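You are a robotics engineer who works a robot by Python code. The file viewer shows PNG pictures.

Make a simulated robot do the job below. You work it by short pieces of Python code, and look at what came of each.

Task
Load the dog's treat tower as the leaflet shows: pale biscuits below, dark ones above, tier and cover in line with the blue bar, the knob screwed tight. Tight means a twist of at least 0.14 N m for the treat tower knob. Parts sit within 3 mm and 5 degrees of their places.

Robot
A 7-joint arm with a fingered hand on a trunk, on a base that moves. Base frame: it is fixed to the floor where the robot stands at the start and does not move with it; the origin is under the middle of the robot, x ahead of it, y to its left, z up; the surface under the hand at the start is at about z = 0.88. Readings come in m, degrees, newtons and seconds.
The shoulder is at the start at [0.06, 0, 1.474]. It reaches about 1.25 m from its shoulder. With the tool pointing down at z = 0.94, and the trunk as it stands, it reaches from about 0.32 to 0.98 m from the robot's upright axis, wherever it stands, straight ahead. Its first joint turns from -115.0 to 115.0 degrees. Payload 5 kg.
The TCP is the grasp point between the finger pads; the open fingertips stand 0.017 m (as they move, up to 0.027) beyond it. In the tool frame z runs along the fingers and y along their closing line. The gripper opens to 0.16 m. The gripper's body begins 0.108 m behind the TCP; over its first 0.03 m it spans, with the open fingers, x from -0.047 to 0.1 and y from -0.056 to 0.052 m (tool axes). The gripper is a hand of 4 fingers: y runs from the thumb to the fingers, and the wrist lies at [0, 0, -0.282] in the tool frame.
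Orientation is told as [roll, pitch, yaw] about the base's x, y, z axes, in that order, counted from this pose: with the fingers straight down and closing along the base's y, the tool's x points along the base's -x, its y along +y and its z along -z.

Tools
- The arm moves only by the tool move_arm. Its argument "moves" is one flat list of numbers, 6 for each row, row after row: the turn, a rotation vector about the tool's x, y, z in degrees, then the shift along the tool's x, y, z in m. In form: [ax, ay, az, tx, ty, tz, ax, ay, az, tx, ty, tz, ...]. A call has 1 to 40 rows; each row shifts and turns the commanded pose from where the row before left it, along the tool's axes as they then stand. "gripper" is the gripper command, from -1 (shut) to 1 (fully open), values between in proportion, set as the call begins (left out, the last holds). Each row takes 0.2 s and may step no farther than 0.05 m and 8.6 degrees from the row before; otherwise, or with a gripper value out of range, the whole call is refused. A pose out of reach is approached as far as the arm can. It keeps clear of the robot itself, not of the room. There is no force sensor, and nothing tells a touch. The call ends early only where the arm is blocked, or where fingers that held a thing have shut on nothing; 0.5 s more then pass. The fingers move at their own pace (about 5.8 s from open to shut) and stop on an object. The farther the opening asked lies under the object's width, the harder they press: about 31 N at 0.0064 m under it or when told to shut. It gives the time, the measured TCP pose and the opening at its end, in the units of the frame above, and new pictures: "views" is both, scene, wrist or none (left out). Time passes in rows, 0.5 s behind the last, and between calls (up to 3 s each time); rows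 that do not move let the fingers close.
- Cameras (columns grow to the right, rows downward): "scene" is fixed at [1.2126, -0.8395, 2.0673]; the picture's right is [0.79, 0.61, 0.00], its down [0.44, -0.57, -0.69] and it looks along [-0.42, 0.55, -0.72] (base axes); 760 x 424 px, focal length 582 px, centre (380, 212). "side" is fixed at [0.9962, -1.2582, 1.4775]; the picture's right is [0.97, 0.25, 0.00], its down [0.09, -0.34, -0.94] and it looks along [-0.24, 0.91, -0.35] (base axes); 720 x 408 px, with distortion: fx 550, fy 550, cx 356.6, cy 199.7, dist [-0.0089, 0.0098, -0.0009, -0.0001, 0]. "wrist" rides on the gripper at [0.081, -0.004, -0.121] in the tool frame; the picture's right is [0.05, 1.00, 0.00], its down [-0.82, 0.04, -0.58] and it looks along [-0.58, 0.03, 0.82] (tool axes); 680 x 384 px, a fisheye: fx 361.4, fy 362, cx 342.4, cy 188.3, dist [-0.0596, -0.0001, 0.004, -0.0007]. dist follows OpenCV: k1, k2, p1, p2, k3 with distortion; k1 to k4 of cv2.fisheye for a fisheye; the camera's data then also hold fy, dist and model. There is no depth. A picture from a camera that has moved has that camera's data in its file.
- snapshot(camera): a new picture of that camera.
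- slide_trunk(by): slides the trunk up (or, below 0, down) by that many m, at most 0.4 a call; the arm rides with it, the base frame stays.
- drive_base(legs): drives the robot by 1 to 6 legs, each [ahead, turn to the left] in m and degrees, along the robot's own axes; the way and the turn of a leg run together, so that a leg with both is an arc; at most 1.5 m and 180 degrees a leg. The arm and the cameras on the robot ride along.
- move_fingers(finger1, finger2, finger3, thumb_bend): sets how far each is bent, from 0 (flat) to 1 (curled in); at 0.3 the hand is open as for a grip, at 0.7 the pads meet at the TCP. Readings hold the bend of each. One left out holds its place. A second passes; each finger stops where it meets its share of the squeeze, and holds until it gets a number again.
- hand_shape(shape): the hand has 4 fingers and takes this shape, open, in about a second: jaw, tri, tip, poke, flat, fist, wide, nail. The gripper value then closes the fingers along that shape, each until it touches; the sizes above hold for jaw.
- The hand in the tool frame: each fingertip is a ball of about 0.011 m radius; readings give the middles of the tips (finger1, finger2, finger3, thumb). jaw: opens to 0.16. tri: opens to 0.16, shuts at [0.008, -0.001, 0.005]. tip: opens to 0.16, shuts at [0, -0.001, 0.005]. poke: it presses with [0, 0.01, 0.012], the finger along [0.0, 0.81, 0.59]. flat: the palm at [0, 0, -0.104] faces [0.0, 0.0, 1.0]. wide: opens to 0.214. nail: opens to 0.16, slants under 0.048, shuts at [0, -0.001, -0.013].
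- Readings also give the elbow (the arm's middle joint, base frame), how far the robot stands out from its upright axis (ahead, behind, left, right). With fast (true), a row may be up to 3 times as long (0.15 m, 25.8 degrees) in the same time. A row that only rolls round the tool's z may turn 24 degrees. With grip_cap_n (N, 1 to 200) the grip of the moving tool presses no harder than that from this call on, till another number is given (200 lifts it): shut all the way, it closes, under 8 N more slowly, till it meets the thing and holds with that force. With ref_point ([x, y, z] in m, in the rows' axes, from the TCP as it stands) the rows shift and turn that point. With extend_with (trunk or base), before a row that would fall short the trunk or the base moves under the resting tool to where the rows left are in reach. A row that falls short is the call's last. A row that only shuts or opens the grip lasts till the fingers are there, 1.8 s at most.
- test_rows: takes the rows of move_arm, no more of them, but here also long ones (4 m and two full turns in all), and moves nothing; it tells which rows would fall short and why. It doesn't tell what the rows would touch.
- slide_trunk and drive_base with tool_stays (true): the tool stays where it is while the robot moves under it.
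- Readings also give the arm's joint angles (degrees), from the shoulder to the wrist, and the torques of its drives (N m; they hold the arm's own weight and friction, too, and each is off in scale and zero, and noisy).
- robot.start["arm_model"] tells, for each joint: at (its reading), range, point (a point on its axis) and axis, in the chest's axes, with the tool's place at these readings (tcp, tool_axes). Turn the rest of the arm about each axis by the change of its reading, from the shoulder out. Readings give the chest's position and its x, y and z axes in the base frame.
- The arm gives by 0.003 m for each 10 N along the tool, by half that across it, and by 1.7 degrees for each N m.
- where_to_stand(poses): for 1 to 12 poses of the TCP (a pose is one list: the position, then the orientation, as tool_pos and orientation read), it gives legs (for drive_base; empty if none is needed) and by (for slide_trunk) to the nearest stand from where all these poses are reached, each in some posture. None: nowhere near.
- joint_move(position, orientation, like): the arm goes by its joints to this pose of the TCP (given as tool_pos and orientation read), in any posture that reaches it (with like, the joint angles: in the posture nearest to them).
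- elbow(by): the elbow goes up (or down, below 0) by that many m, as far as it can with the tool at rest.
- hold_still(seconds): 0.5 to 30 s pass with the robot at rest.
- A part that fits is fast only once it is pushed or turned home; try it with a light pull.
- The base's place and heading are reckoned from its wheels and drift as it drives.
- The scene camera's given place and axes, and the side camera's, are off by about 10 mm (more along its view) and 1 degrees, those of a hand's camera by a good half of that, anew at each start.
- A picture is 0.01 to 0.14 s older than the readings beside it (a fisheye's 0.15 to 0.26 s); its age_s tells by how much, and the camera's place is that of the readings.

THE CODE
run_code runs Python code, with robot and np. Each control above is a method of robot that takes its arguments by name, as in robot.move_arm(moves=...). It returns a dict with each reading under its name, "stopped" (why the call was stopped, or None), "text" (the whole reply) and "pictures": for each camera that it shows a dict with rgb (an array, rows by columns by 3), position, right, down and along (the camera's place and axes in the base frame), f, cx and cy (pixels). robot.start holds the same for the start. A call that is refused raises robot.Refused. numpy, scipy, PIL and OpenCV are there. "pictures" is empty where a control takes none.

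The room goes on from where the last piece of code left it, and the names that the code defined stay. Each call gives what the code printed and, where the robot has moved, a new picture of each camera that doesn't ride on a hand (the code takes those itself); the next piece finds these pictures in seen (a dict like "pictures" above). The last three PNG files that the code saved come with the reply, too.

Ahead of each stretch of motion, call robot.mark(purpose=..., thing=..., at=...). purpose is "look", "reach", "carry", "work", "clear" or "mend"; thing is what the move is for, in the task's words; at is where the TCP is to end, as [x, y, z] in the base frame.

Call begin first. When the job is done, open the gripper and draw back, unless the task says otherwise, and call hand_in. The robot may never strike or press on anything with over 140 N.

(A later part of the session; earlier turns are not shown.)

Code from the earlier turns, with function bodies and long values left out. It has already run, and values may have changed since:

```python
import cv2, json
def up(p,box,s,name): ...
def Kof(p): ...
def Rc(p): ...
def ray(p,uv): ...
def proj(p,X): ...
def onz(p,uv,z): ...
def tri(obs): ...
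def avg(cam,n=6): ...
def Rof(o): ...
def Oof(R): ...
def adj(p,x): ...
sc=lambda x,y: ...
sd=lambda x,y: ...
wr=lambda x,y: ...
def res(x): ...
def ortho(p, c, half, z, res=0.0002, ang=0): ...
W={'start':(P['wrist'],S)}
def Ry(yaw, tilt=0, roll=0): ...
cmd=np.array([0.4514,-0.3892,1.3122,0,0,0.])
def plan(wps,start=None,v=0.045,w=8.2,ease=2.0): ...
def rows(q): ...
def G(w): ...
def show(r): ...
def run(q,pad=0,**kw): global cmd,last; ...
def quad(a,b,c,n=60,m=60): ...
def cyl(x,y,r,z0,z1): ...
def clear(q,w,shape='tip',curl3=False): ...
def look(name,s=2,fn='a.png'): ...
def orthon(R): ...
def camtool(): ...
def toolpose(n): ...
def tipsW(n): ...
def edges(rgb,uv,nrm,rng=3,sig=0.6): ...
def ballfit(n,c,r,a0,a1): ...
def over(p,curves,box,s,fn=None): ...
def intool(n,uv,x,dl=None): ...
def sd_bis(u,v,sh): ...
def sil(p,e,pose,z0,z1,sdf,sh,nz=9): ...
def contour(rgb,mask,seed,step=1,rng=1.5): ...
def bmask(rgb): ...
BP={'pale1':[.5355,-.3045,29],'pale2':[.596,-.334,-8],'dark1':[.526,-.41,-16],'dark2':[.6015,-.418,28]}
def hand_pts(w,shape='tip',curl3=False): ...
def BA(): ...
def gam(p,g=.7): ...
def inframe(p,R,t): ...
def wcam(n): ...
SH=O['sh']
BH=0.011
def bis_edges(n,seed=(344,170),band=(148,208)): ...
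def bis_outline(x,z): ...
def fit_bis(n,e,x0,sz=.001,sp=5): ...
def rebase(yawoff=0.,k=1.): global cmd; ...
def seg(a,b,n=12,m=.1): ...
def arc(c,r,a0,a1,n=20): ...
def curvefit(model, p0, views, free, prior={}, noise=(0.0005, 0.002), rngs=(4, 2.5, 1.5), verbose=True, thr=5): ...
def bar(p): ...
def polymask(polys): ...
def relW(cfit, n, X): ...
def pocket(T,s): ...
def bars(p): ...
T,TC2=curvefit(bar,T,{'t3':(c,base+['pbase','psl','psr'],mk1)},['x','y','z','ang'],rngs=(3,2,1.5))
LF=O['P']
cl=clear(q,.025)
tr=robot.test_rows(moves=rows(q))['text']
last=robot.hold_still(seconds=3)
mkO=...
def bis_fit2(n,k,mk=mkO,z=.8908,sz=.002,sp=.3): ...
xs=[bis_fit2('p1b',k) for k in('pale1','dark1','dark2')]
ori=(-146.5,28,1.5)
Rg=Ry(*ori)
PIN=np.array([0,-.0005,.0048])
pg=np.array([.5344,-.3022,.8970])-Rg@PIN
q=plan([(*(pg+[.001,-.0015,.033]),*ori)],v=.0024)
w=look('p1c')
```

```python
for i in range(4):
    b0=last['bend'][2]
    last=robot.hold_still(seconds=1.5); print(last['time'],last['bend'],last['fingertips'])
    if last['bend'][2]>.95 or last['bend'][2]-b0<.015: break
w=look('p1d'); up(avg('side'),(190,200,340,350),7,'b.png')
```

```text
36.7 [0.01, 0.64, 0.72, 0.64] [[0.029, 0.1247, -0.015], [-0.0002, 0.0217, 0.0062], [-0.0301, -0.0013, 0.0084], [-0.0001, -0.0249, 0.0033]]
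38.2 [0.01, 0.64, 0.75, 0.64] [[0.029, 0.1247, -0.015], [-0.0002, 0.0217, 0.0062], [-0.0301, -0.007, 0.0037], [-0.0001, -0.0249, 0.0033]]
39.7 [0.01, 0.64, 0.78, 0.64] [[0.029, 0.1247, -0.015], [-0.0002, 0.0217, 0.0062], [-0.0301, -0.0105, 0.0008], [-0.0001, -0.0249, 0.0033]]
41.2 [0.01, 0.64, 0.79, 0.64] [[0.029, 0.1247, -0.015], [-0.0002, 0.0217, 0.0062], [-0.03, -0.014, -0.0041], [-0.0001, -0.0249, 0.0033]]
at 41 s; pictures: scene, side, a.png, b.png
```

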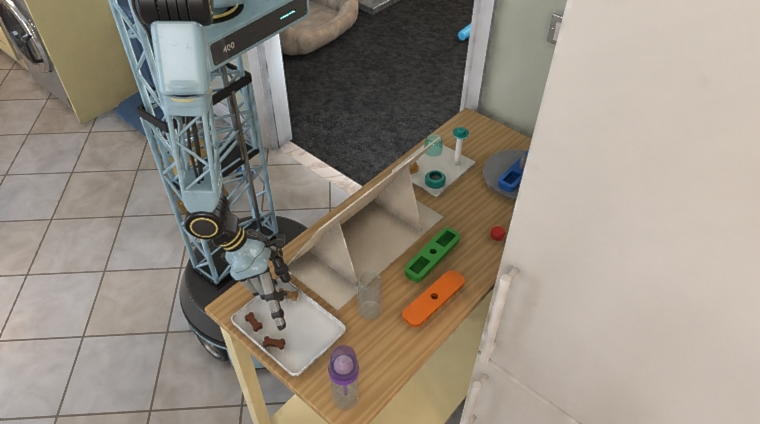

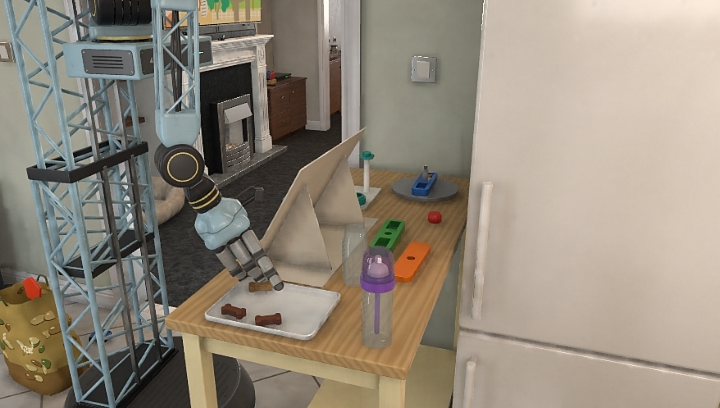

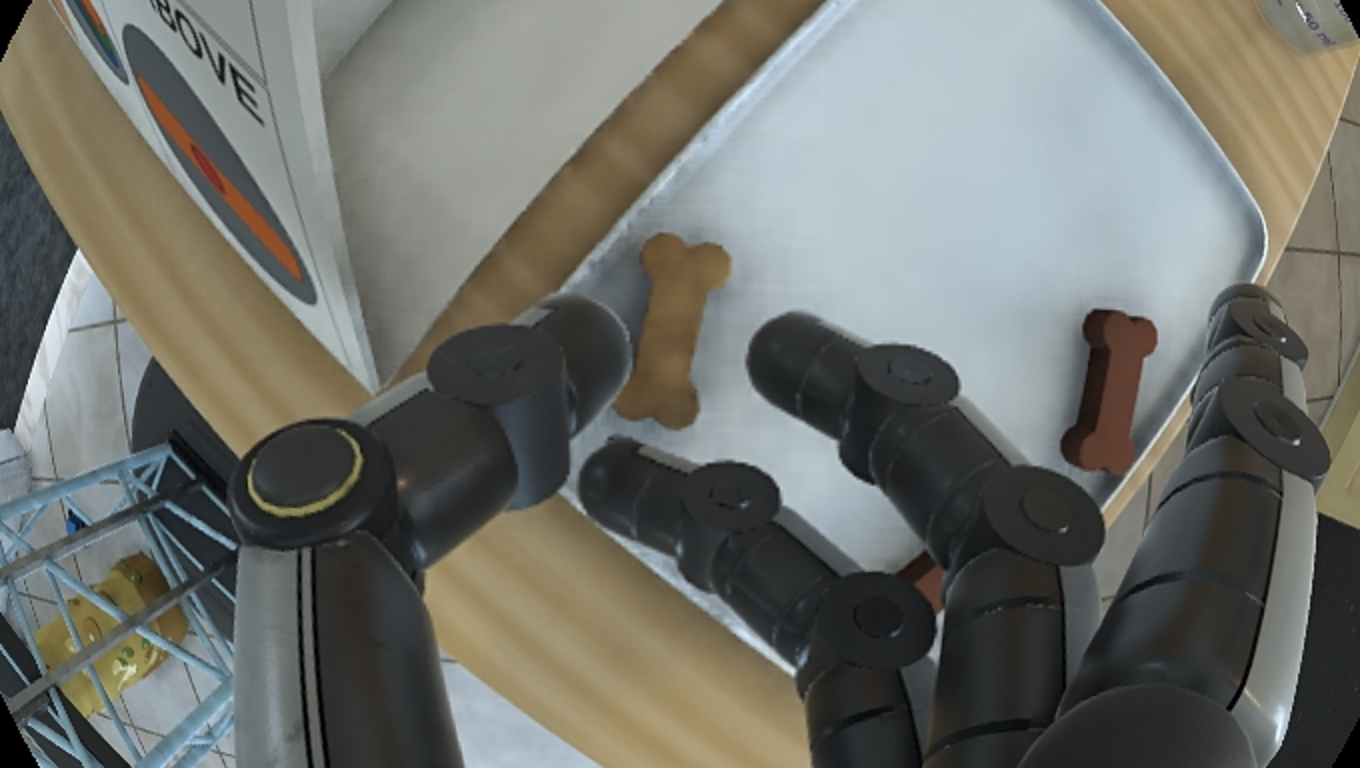

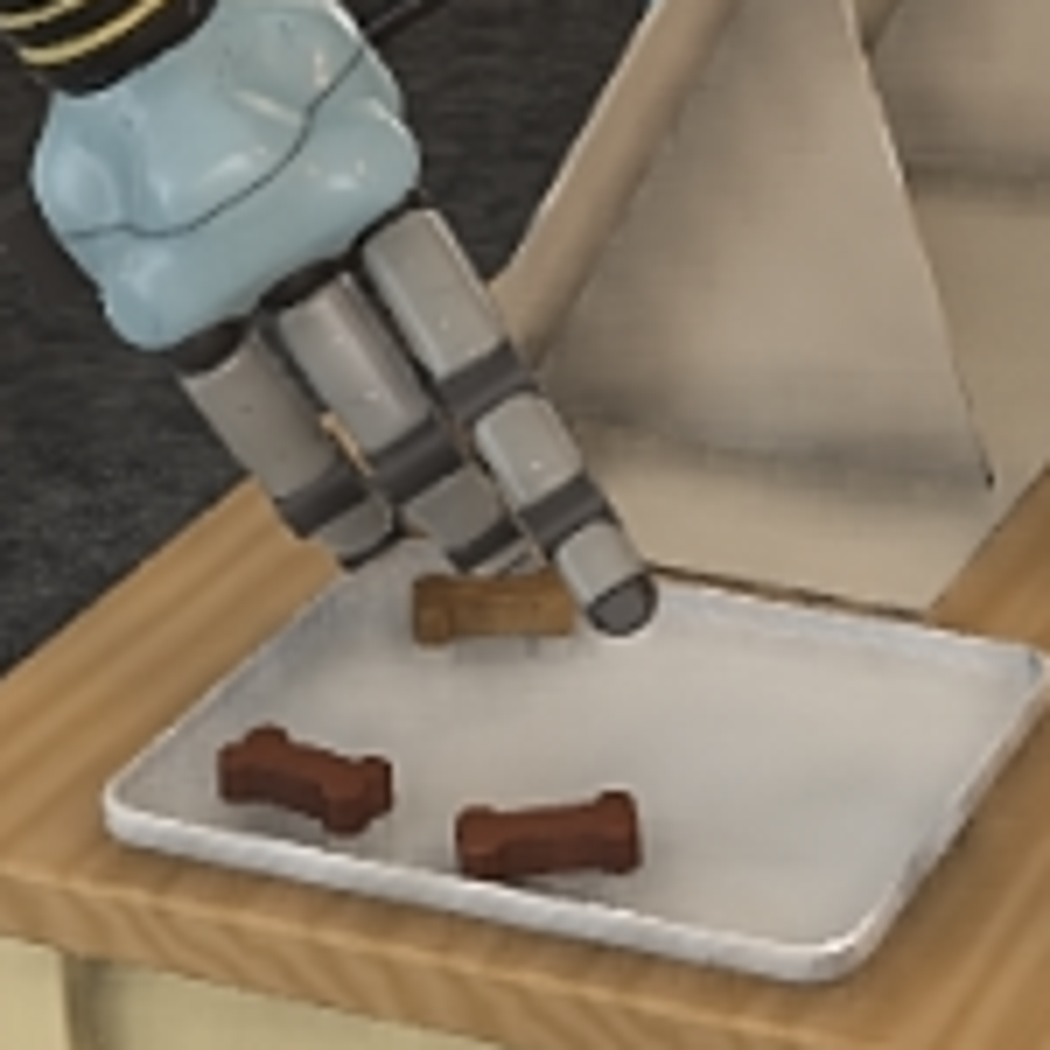

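```python
last=robot.move_fingers(finger3=1.0); print(last['time'],last['bend'],last['fingertips'])
if last['bend'][2]<.97:
    last=robot.hold_still(seconds=1.0); print(last['time'],last['bend'],last['fingertips'])
w=look('p1e'); up(avg('side'),(190,200,340,350),7,'b.png')
x=bis_fit2('p1e','pale1'); BP['pale1']=[x[0],x[1],x[3]]; bis_fit2('p1e','dark2',mk=np.zeros_like(mkO))
```

```text
42.5 [0.01, 0.64, 0.82, 0.64] [[0.029, 0.1247, -0.015], [-0.0002, 0.0217, 0.0062], [-0.0305, -0.0173, -0.0089], [-0.0001, -0.0249, 0.0033]]
43.5 [0.01, 0.64, 0.84, 0.64] [[0.029, 0.1247, -0.015], [-0.0002, 0.0217, 0.0062], [-0.03, -0.0211, -0.0151], [-0.0001, -0.0249, 0.0033]]
p1e biscuit [ 0.5332 -0.2999  0.8889 24.7598  0.0098  0.0706] rms 0.1756183821994947
p1e biscuit [ 0.6015 -0.4165  0.8907 28.4536  0.1006 -0.0903] rms 0.2670480217956444
at 43 s; pictures: scene, side, a.png, b.png
```

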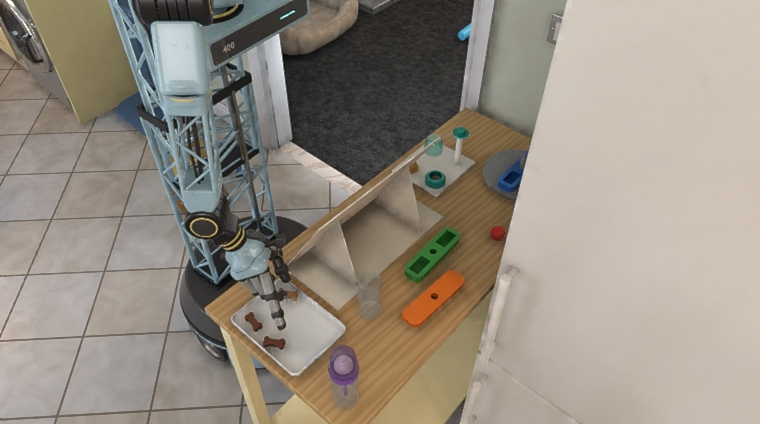

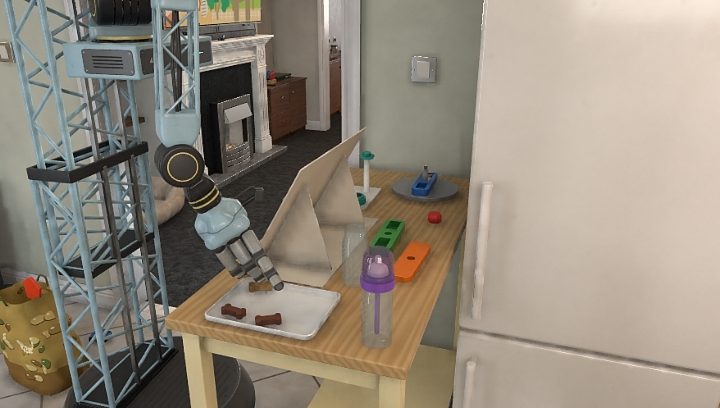

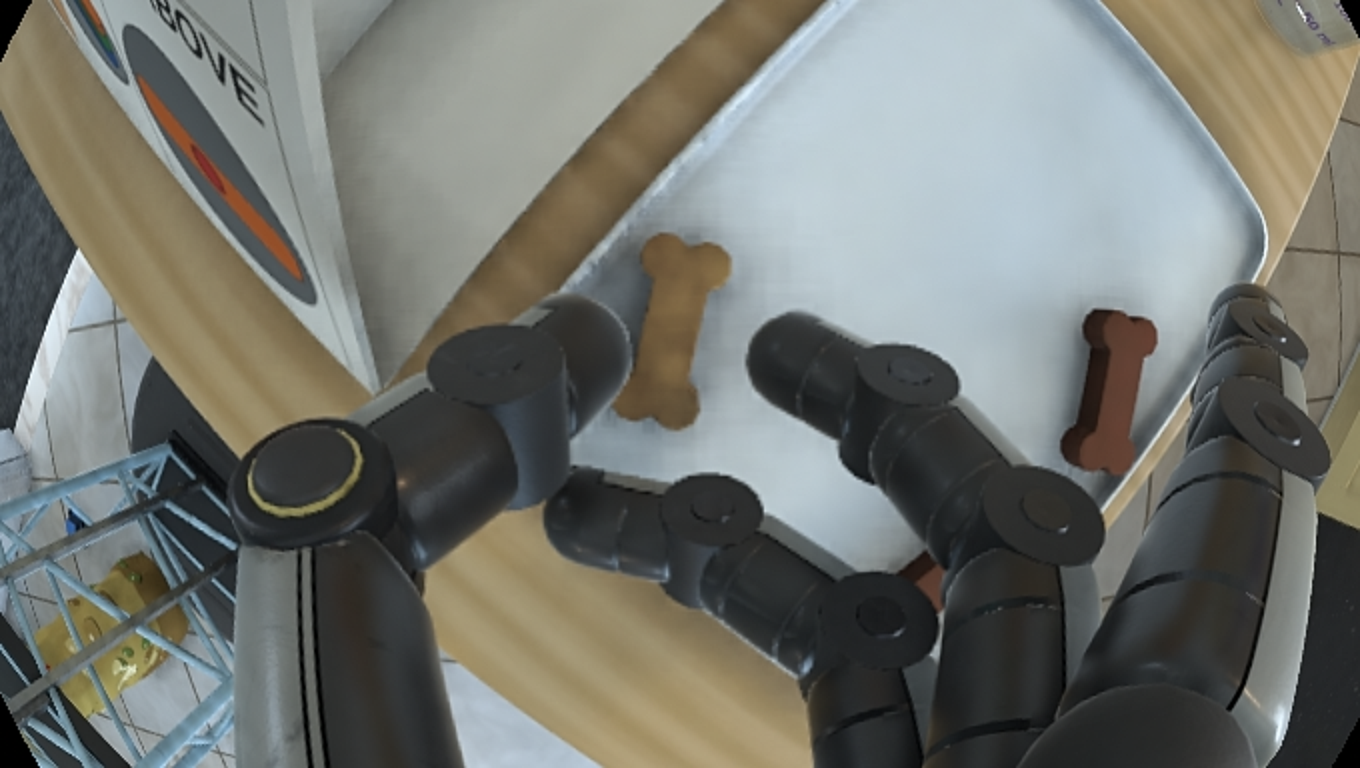

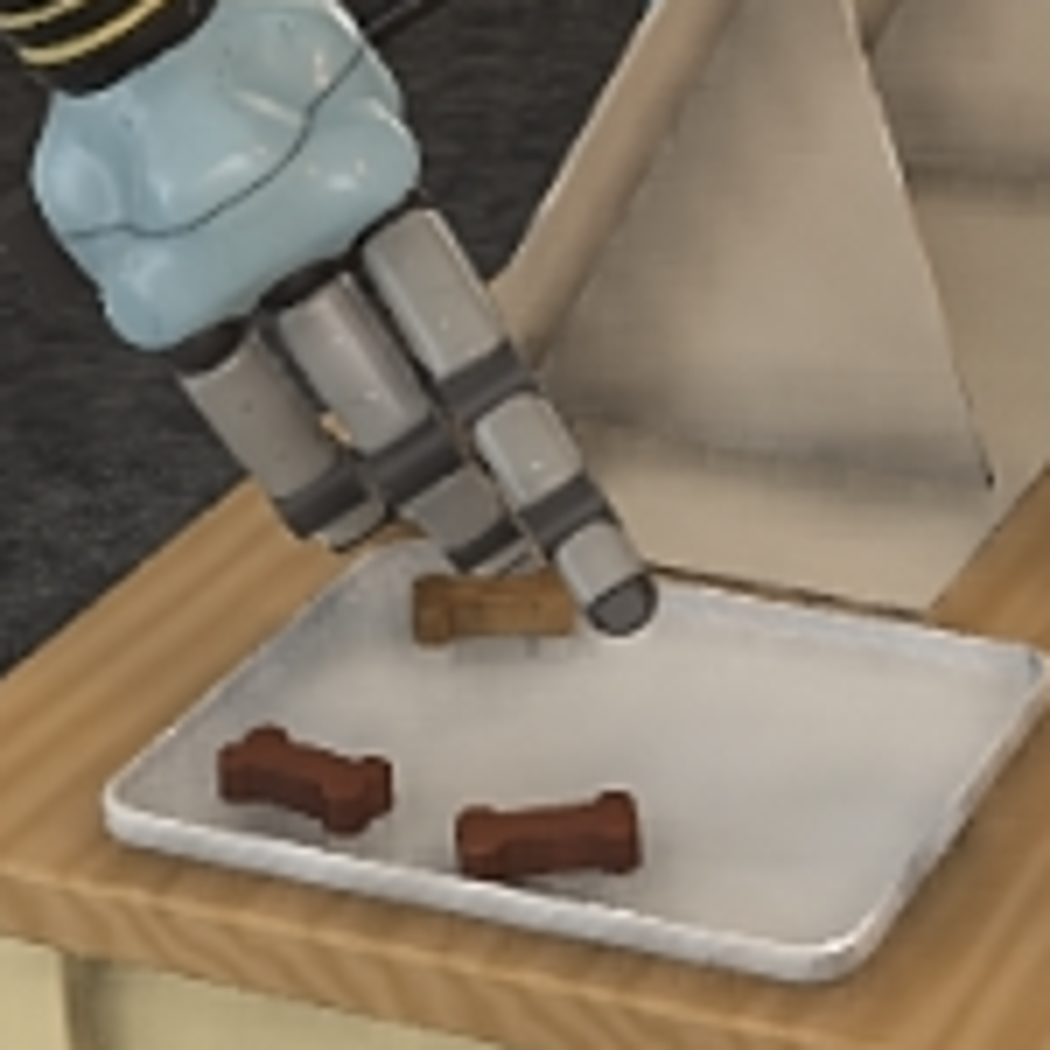

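```python
rebase(.1,.8)
ori=(-151,26,0.5); Rg=Ry(*ori); fy=Ry(-151)[:,1]
pg=np.array([.5332,-.2999,.8972])-Rg@PIN
q=plan([(*(pg+fy*.005+[0,0,.016]),*ori),(*(pg+fy*.006+[0,0,.004]),*ori),(*(pg+fy*.011),*ori)],v=.004); print(len(q),clear(q,.025,curl3=True))
run(q,pad=1); w=look('p1f'); up(avg('side'),(190,200,340,350),7,'b.png')
```

```text
12 {'leaflet': (0.014, 7, (0.0, -0.053, -0.036))}
t 46.4 pos [0.5353, -0.3103, 0.9029] ori [-0.8, 26.1, -150.7] err mm [-1.7  0.7  1.4] deg [0.28 0.04 0.43] w 0.1394 stop None
  tips [[0.029, 0.1247, -0.015], [-0.0002, 0.0217, 0.0062], [-0.0302, -0.0262, -0.0305], [0.0006, -0.0254, 0.0037]] bend [0.01, 0.64, 0.91, 0.63] 
  q [40.8, 68.7, -5.0, 111.1, 103.6, 30.5, -85.2] tq [3.41, -30.11, -1.68, 1.43, 0.07, -0.51, -0.16] elbow [0.4223, -0.3182, 1.6134] chest [0.0004, 0.0006, 1.4739]
at 46 s; pictures: scene, side, a.png, b.png
```

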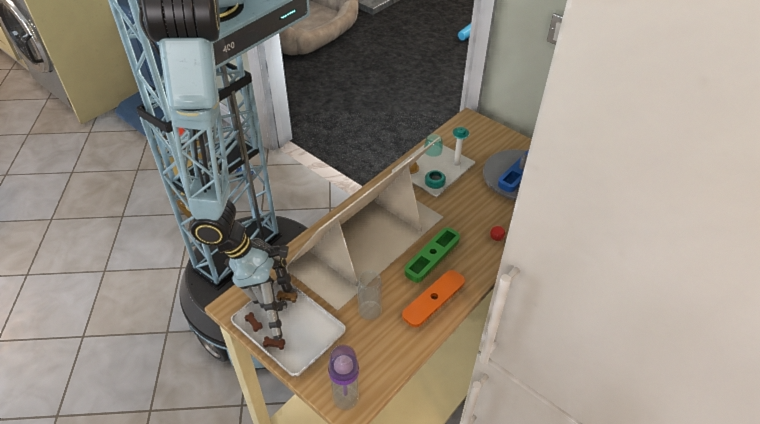

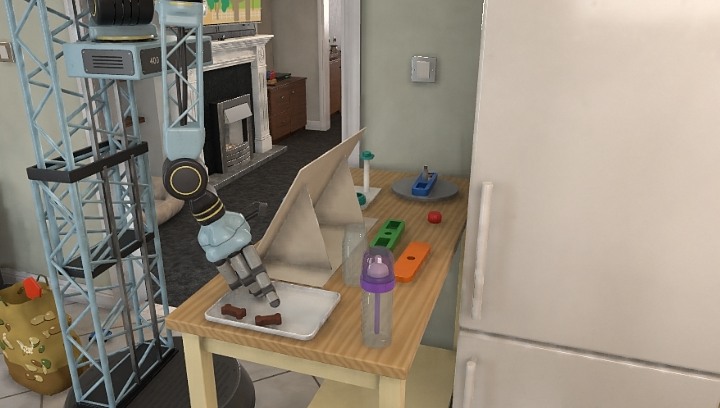

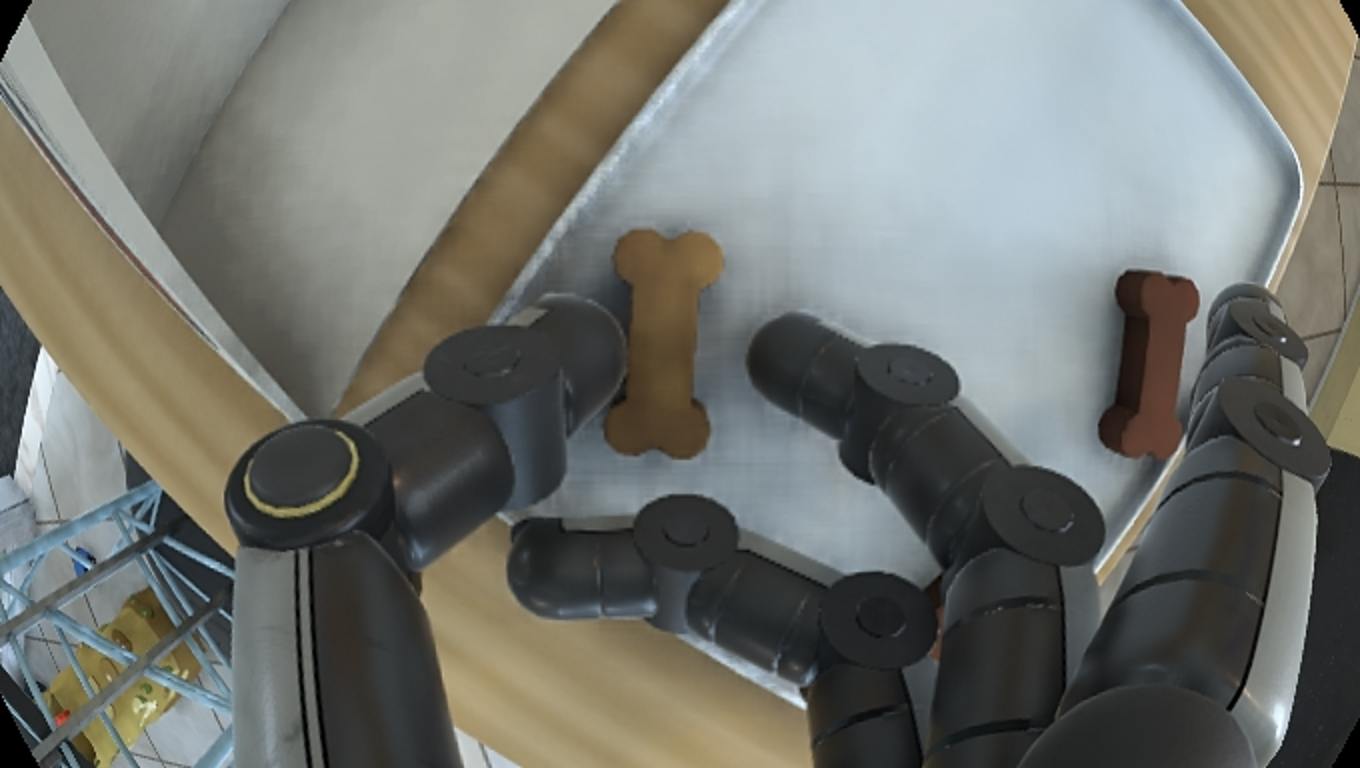

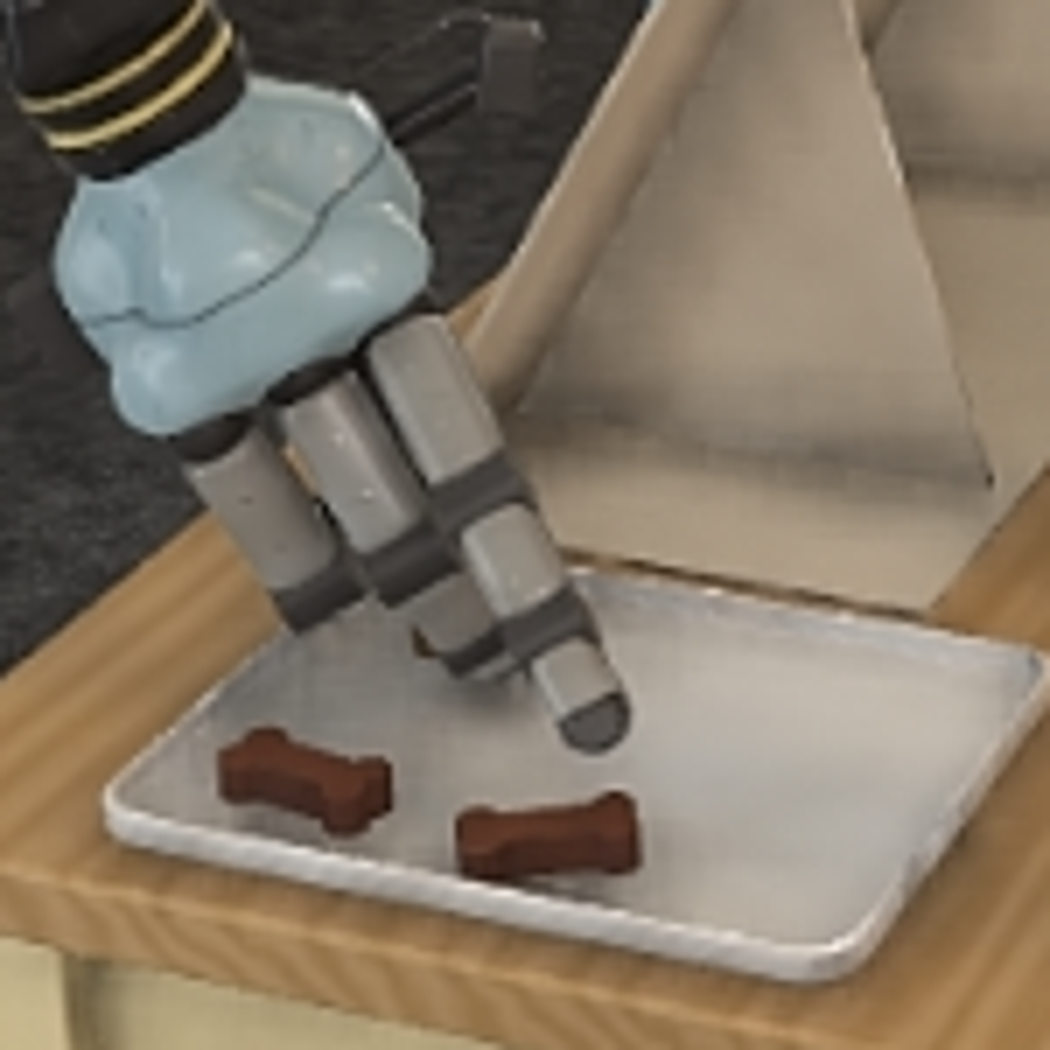

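```python
BP['pale1']=[.5355,-.3045,29]; x=bis_fit2('p1f','pale1'); print(tipsW('p1f'))
last=robot.move_fingers(finger2=0.72,thumb_bend=0.72); show(last)
w=look('p1g')
```

```text
p1f biscuit [ 0.536  -0.3046  0.8893 28.3698  0.0438  0.1302] rms 0.24237093984106098
[[ 0.6139 -0.4094  0.9276]
 [ 0.5482 -0.3279  0.897 ]
 [ 0.4872 -0.3076  0.9174]
 [ 0.5246 -0.2871  0.9001]]
t 47.7 pos [0.5351, -0.3107, 0.905] ori [-1.0, 26.1, -150.7] err mm [-1.9  0.3  3.5] deg [0.44 0.13 0.52] w 0.1383 stop None
  tips [[0.029, 0.1247, -0.015], [0.0, 0.0108, 0.0044], [-0.0301, -0.0264, -0.0369], [0.0, -0.0233, 0.005]] bend [0.01, 0.7, 0.94, 0.65] 
  q [40.8, 68.6, -5.0, 111.1, 103.1, 30.4, -84.8] tq [3.99, -30.01, -2.24, 0.51, 0.27, -0.61, -0.19] elbow [0.421, -0.3175, 1.6183] chest [0.0003, 0.0007, 1.4739]
at 48 s; pictures: scene, side, a.png
```

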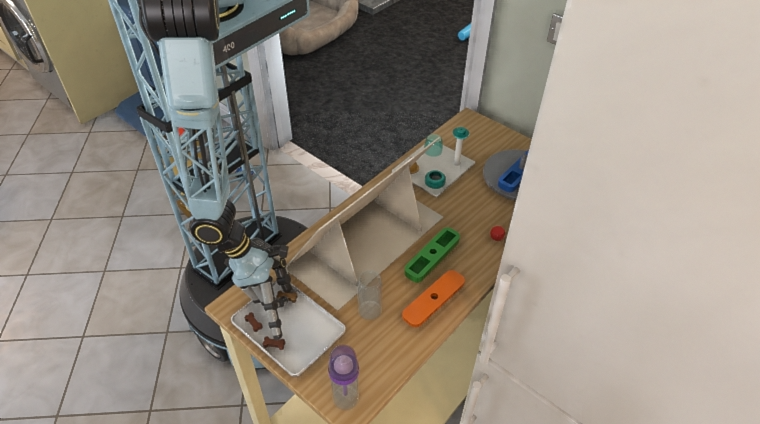

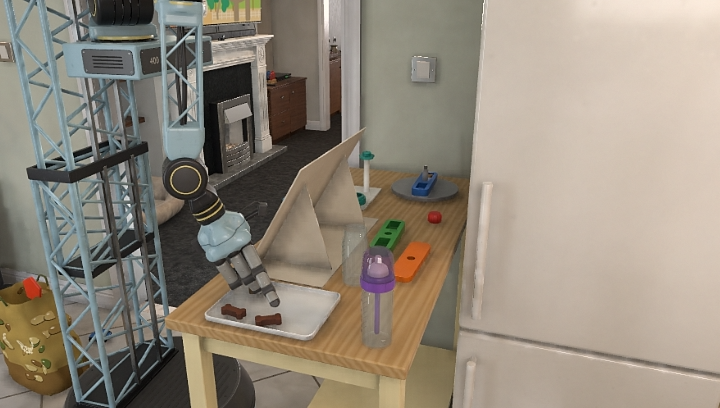

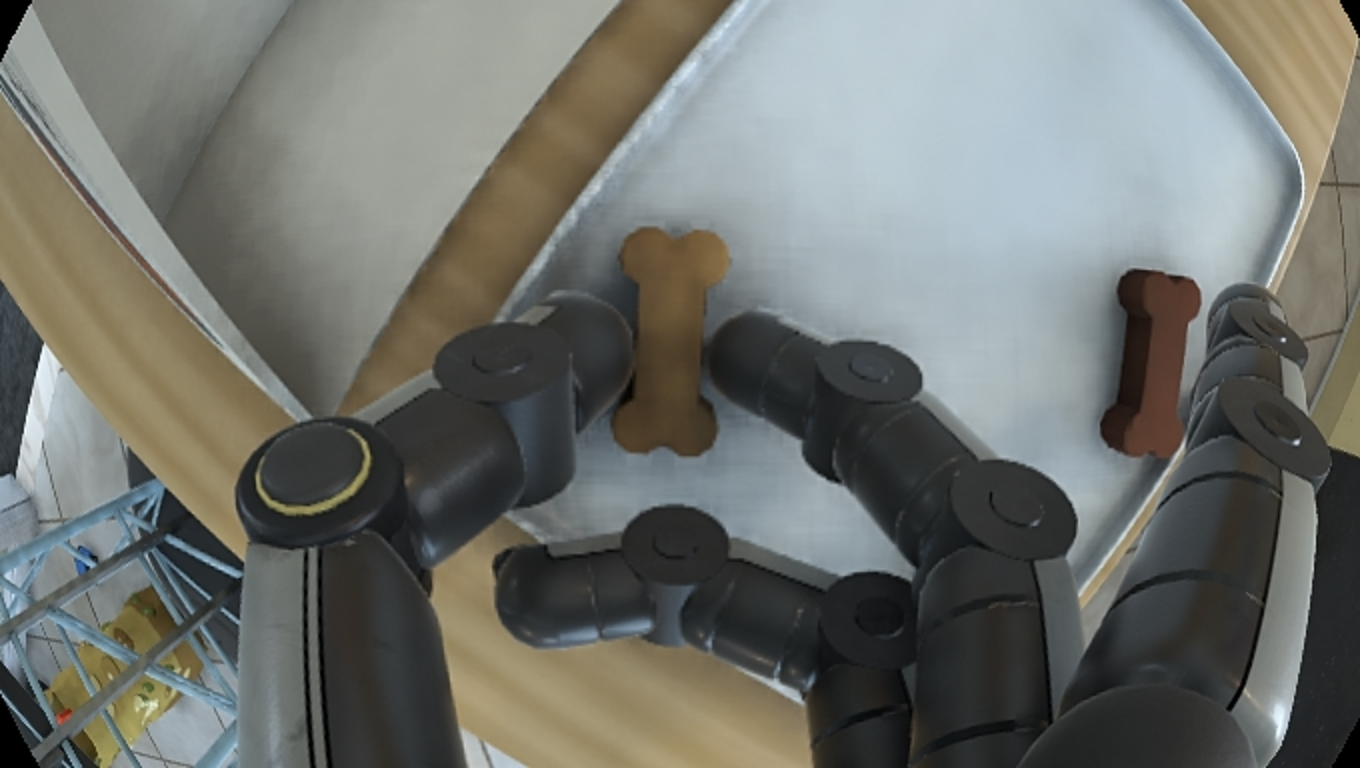

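```python
robot.mark(purpose='carry',thing='pale biscuit',at=[0.779,0.39,0.938])
q=np.array([cmd,cmd,cmd,cmd+[0,0,.006,0,0,0],cmd+[0,-.001,.014,0,0,0],cmd+[0.001,-.004,.024,0,0,0]])
run(q,pad=1); w=look('p1h'); up(avg('side'),(190,200,340,350),7,'b.png'); up(avg('scene'),(230,250,330,360),9,'c.png')
```

```text
t 49.3 pos [0.5366, -0.3161, 0.927] ori [-0.4, 26.0, -150.5] err mm [-1.4 -1.1  1.5] deg [-0.08 -0.04  0.46] w 0.1403 stop None
  tips [[0.029, 0.1247, -0.015], [0.0002, 0.0082, 0.0045], [-0.03, -0.0258, -0.0463], [-0.0003, -0.0264, 0.0063]] bend [0.01, 0.71, 0.97, 0.65] 
  q [40.7, 66.0, -5.2, 112.6, 102.0, 30.2, -83.7] tq [3.18, -31.88, -1.27, 1.84, -0.24, 0.78, -0.06] elbow [0.416, -0.313, 1.6377] chest [0.001, 0.0003, 1.4739]
at 49 s; pictures: scene, side, a.png, b.png, c.png
```

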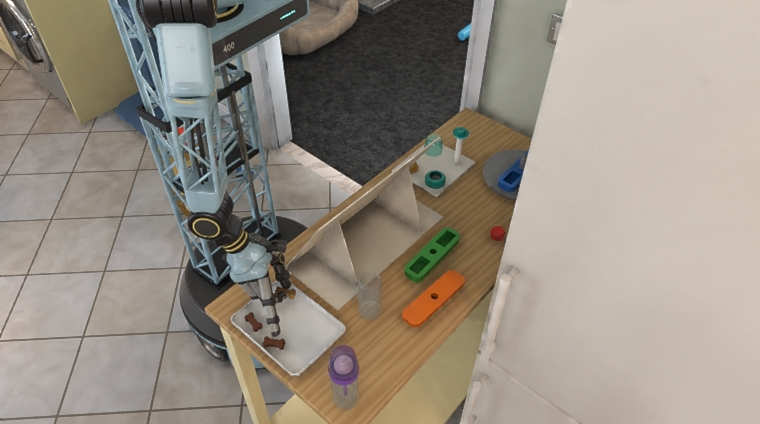

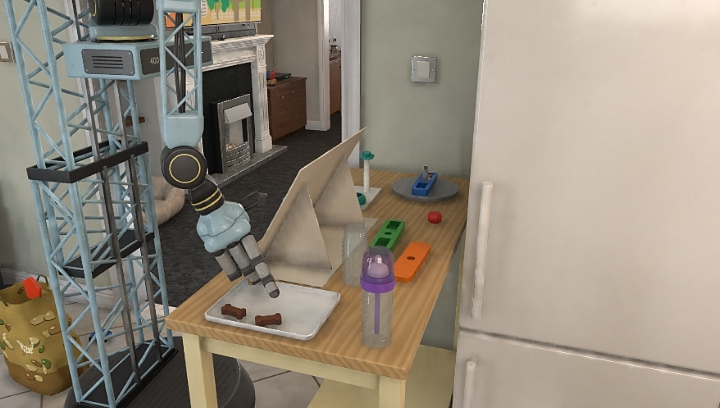

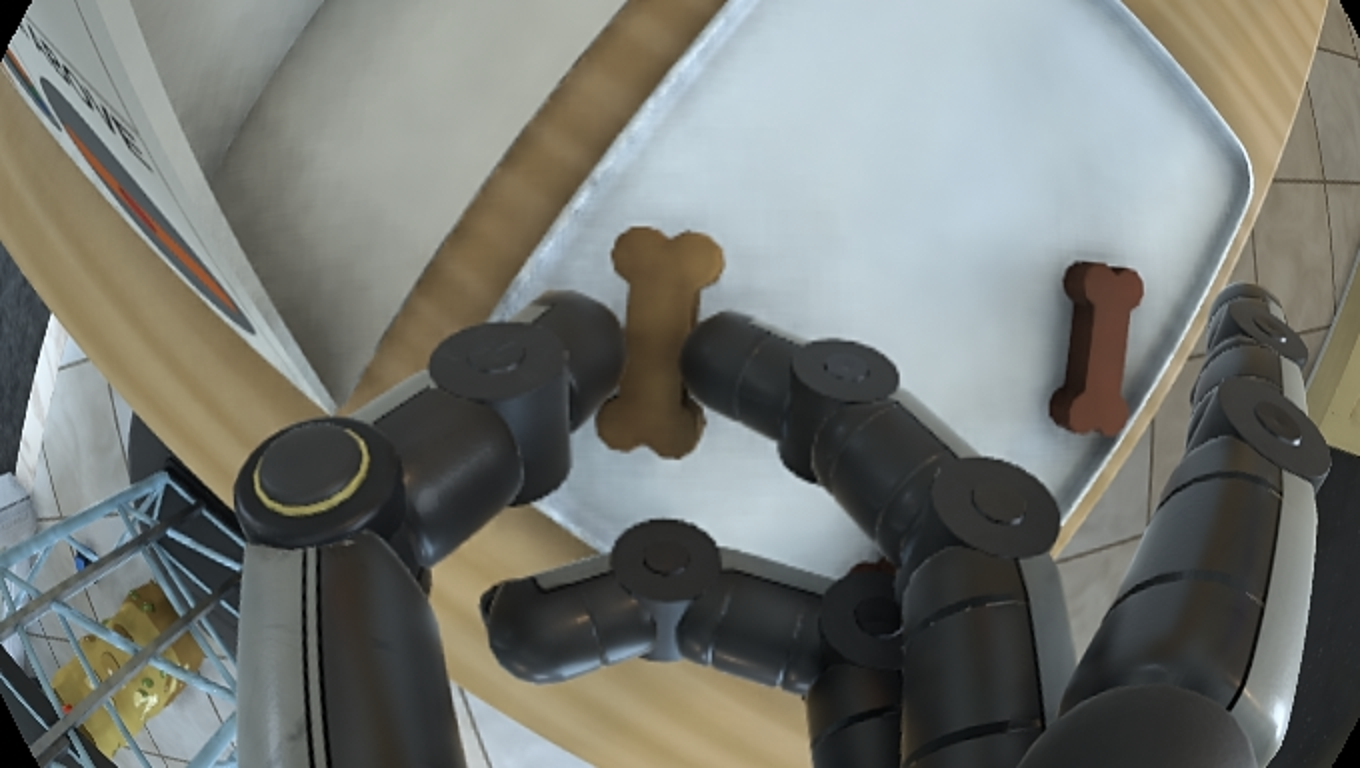

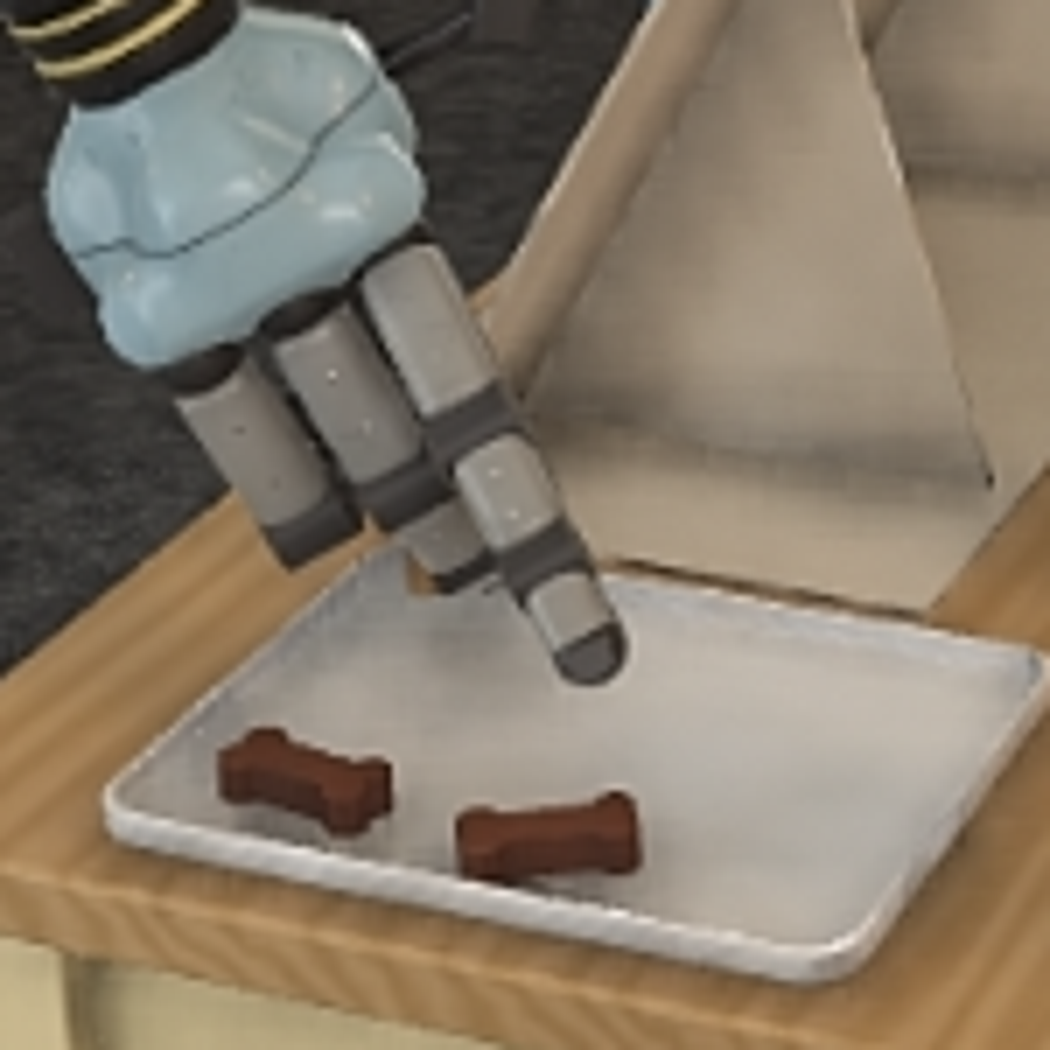

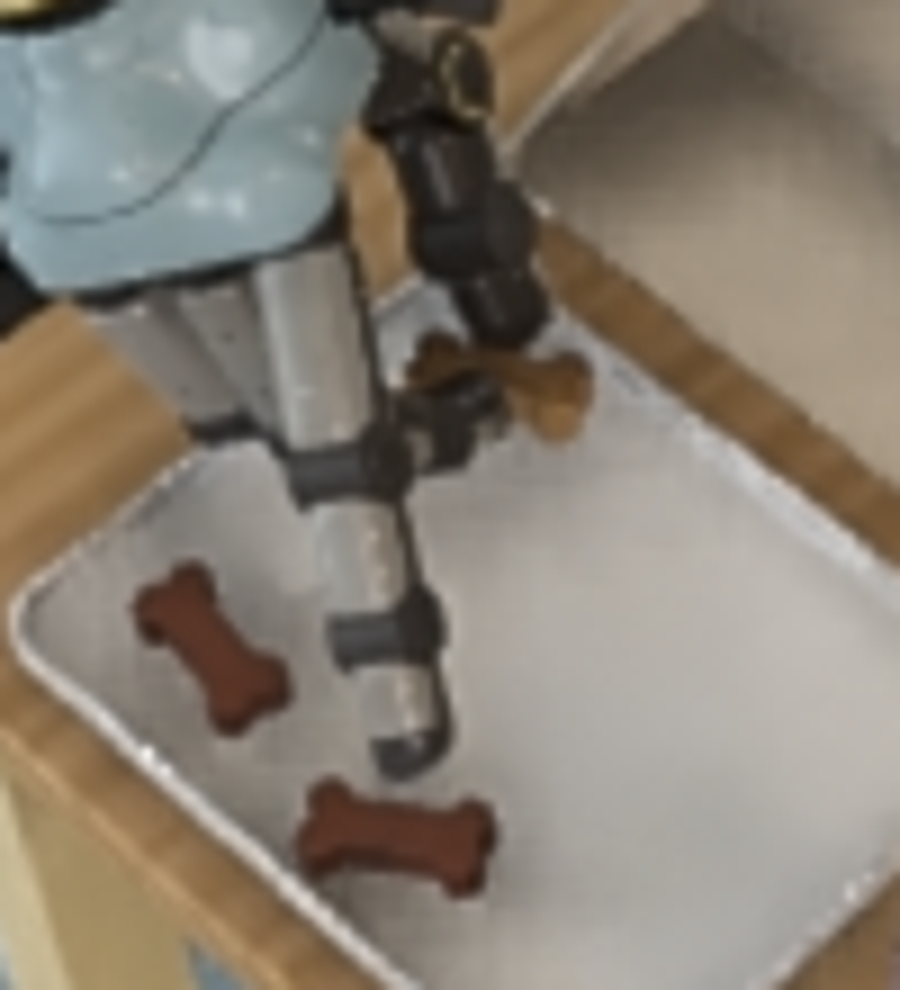

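```python
def inhand(n,x0t,band,yawoff=0,sz=.0015,sp=6,box=(285,385,100,240),thr=10):
    # biscuit pose in the world of picture n
    w=W[n][0]; f=w['rgb'].astype(float); m=(f[...,0]-f[...,2]>thr); reg=np.zeros_like(m); reg[box[2]:box[3],box[0]:box[1]]=1
    R,p=toolpose(n); X=p+R@np.array(x0t); e=contour(w['rgb'],m&reg,proj(wcam(n),X)); e=e[(e[:,1]<band[0])|(e[:,1]>band[1])]
    x=fit_bis(n,e,[*X,cmd[3]+180+yawoff,0,0],sz,sp); print('in tool',R.T@(x[:3]-p),'yaw off',x[3]-180-cmd[3]); return x,R.T@(x[:3]-p)
x,BT=inhand('p1h',[-.005,-.007,.014],(152,200))
yaw=87.3-180-(x[3]-180-cmd[3]); ori=(yaw,26,0.5)
tg=pocket(T,-1)+[0,0,.006+.022]-Ry(*ori)@BT; print(tg,ori)
q=plan([(0.545,-0.335,0.975,-150,26,.5),(0.575,-0.36,1.04,-150,24,.5),(0.655,-0.35,1.10,-149,20,.5),(0.755,-0.2,1.12,-135,18,.5),(0.772,0.15,1.08,-105,24,.5),(tg[0],tg[1]-.02,1.01,*ori),(*tg,*ori)],v=.042)
cl=clear(q,.02,curl3=True); print(len(q),cl); tr=robot.test_rows(moves=rows(q))['text']; print(tr)
if min(v[0] for v in cl.values())>.015 and 'every row' in tr:
    robot.mark(purpose='carry',thing='pale biscuit',at=[float(tg[0]),float(tg[1]),float(tg[2]-.022)])
    run(q,pad=2); w=look('n1'); up(avg('side'),(370,90,490,220),7,'b.png')
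```

```text
p1h biscuit [ 0.5378 -0.3091  0.9104 26.1861 -0.1182 -7.4968] rms 0.2283768377215467
in tool [-0.0032 -0.0053  0.0169] yaw off -2.8138574675730013
[0.7845 0.3888 0.9635] (np.float64(-89.886142532427), 26, 0.5)
29 {'leaflet': (0.024, 0, (0.0, -0.051, -0.036)), 'bottle': (0.052, 8, (0.03, 0.124, -0.014)), 'fridge': (0.048, 17, (0.03, 0.124, -0.014))}
every row is in reach
fingertips at the last pose, as now bent (base frame): [[0.908, 0.41, 0.988], [0.791, 0.391, 0.959], [0.757, 0.342, 0.991], [0.757, 0.391, 0.958]]
t 55.5 pos [0.7826, 0.3899, 0.96] ori [-0.7, 26.1, -89.9] err mm [-1.9  1.1 -3.5] deg [0.1  0.18 0.07] w 0.1403 stop None
  tips [[0.029, 0.1247, -0.015], [-0.0002, 0.0075, 0.0042], [-0.03, -0.0258, -0.0463], [-0.0003, -0.0264, 0.0063]] bend [0.01, 0.71, 0.97, 0.65] 
  q [-21.6, 72.8, -2.3, 74.8, 52.0, 34.7, -23.5] tq [2.35, -39.2, 0.09, -5.41, 0.46, 0.1, -0.14] elbow [0.5139, 0.1766, 1.5817] chest [0.0008, 0.0007, 1.474]
at 55 s; pictures: scene, side, a.png, b.png
```

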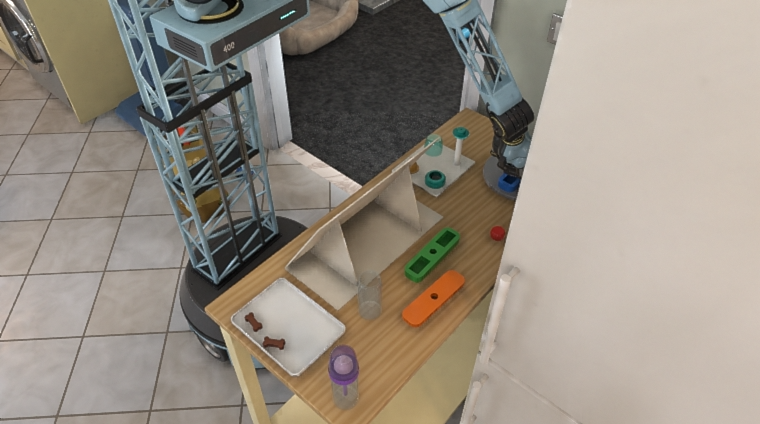

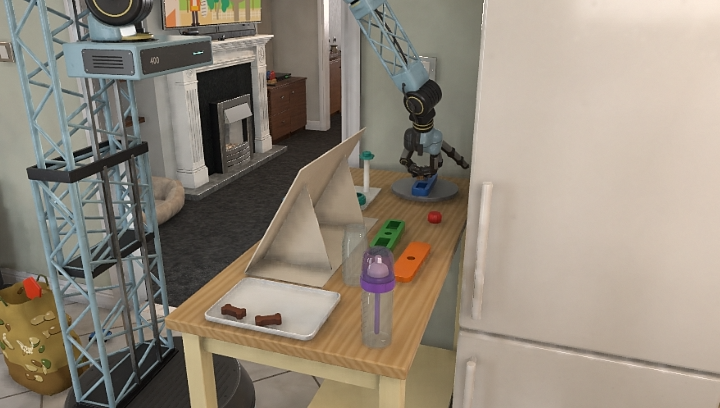

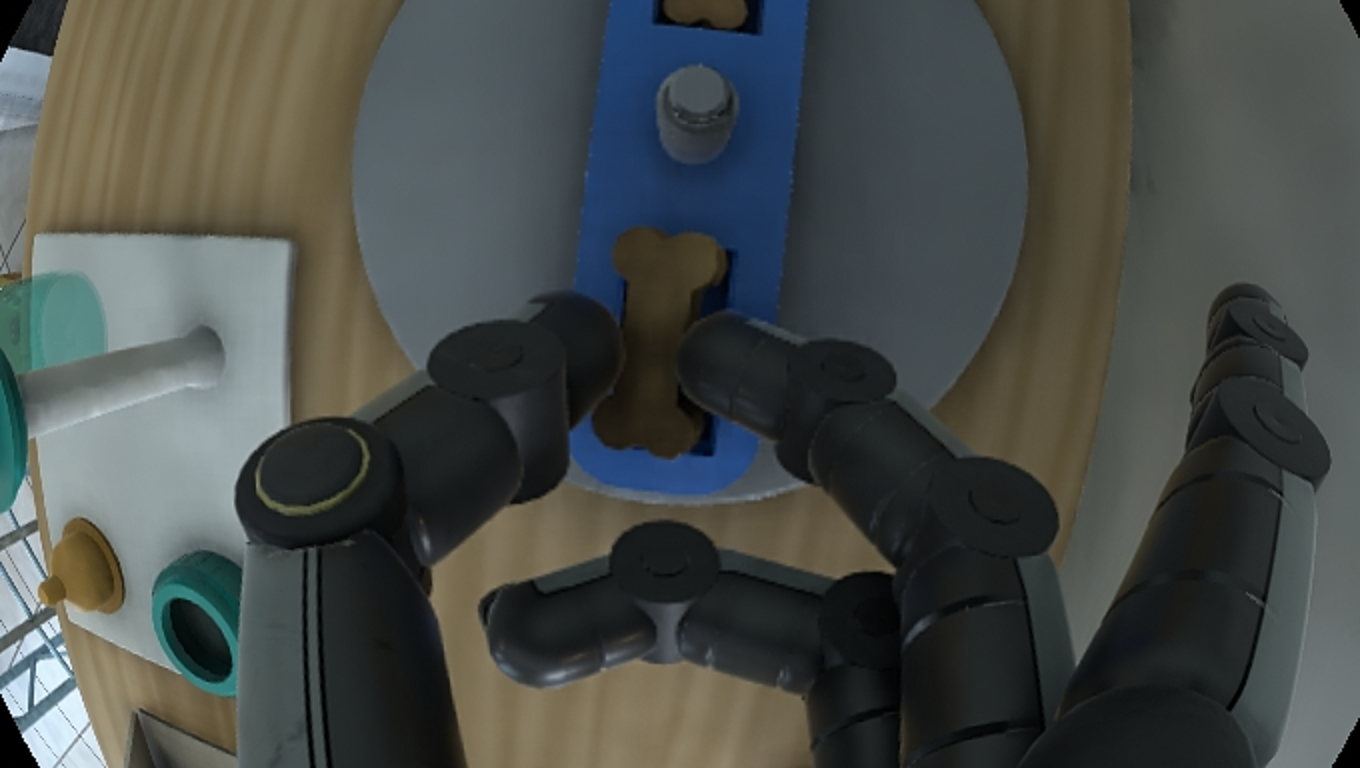

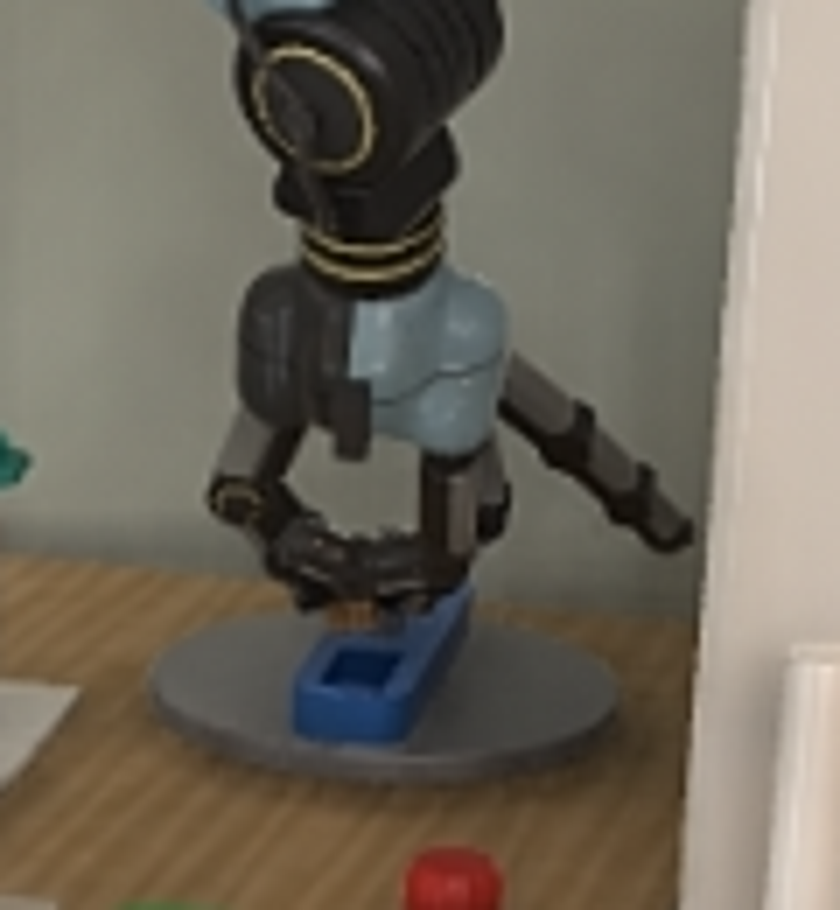

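```python
mkN=polymask([[(225,768),(225,440),(310,405),(420,345),(540,280),(605,285),(605,220),(732,222),(730,280),(760,305),(900,340),(1070,470),(1210,275),(1280,275),(1340,450),(1300,768),(800,768),(775,480),(770,445),(708,420),(700,465),(585,455),(575,495),(440,570),(470,768)]])
Tn,TCn=curvefit(bar,T,{'n1':(wcam('n1'),['sl','sr','endN','c1','c2','disc','ptop','piF'],mkN)},['x','y','z','ang'],rngs=(8,4,2,1.5))
x,BT=inhand('n1',[-.0035,-.0055,.016],(152,203))
pk=relW(TCn['n1'],'n1',pocket(Tn,-1)); print(pk,pk-x[:3])
over(gam(W['n1'][0]),[proj(TCn['n1'],np.vstack(list(bar(Tn).values()))),proj(wcam('n1'),bis_outline(x,BH/2)),proj(wcam('n1'),bis_outline(x,-BH/2))],(250,0,430,260),5,'a.png')
```

```text
{'x': (0.78, 0.0005), 'y': (0.445, 0.0006), 'z': (0.9202, 0.0005), 'ang': (87.213, 0.1613)} med 0.23 n 179
[[ 0.      0.     -0.      0.0009 -0.0041 -0.0003]]
n1 biscuit [ 0.7749  0.3931  0.9456 84.9269 -1.3785  7.7212] rms 0.5359093012728119
in tool [-0.0033 -0.0076  0.0145] yaw off -5.187007102778267
[0.7781 0.3884 0.9202] [ 0.0032 -0.0047 -0.0254]
at 55 s; pictures: a.png
```

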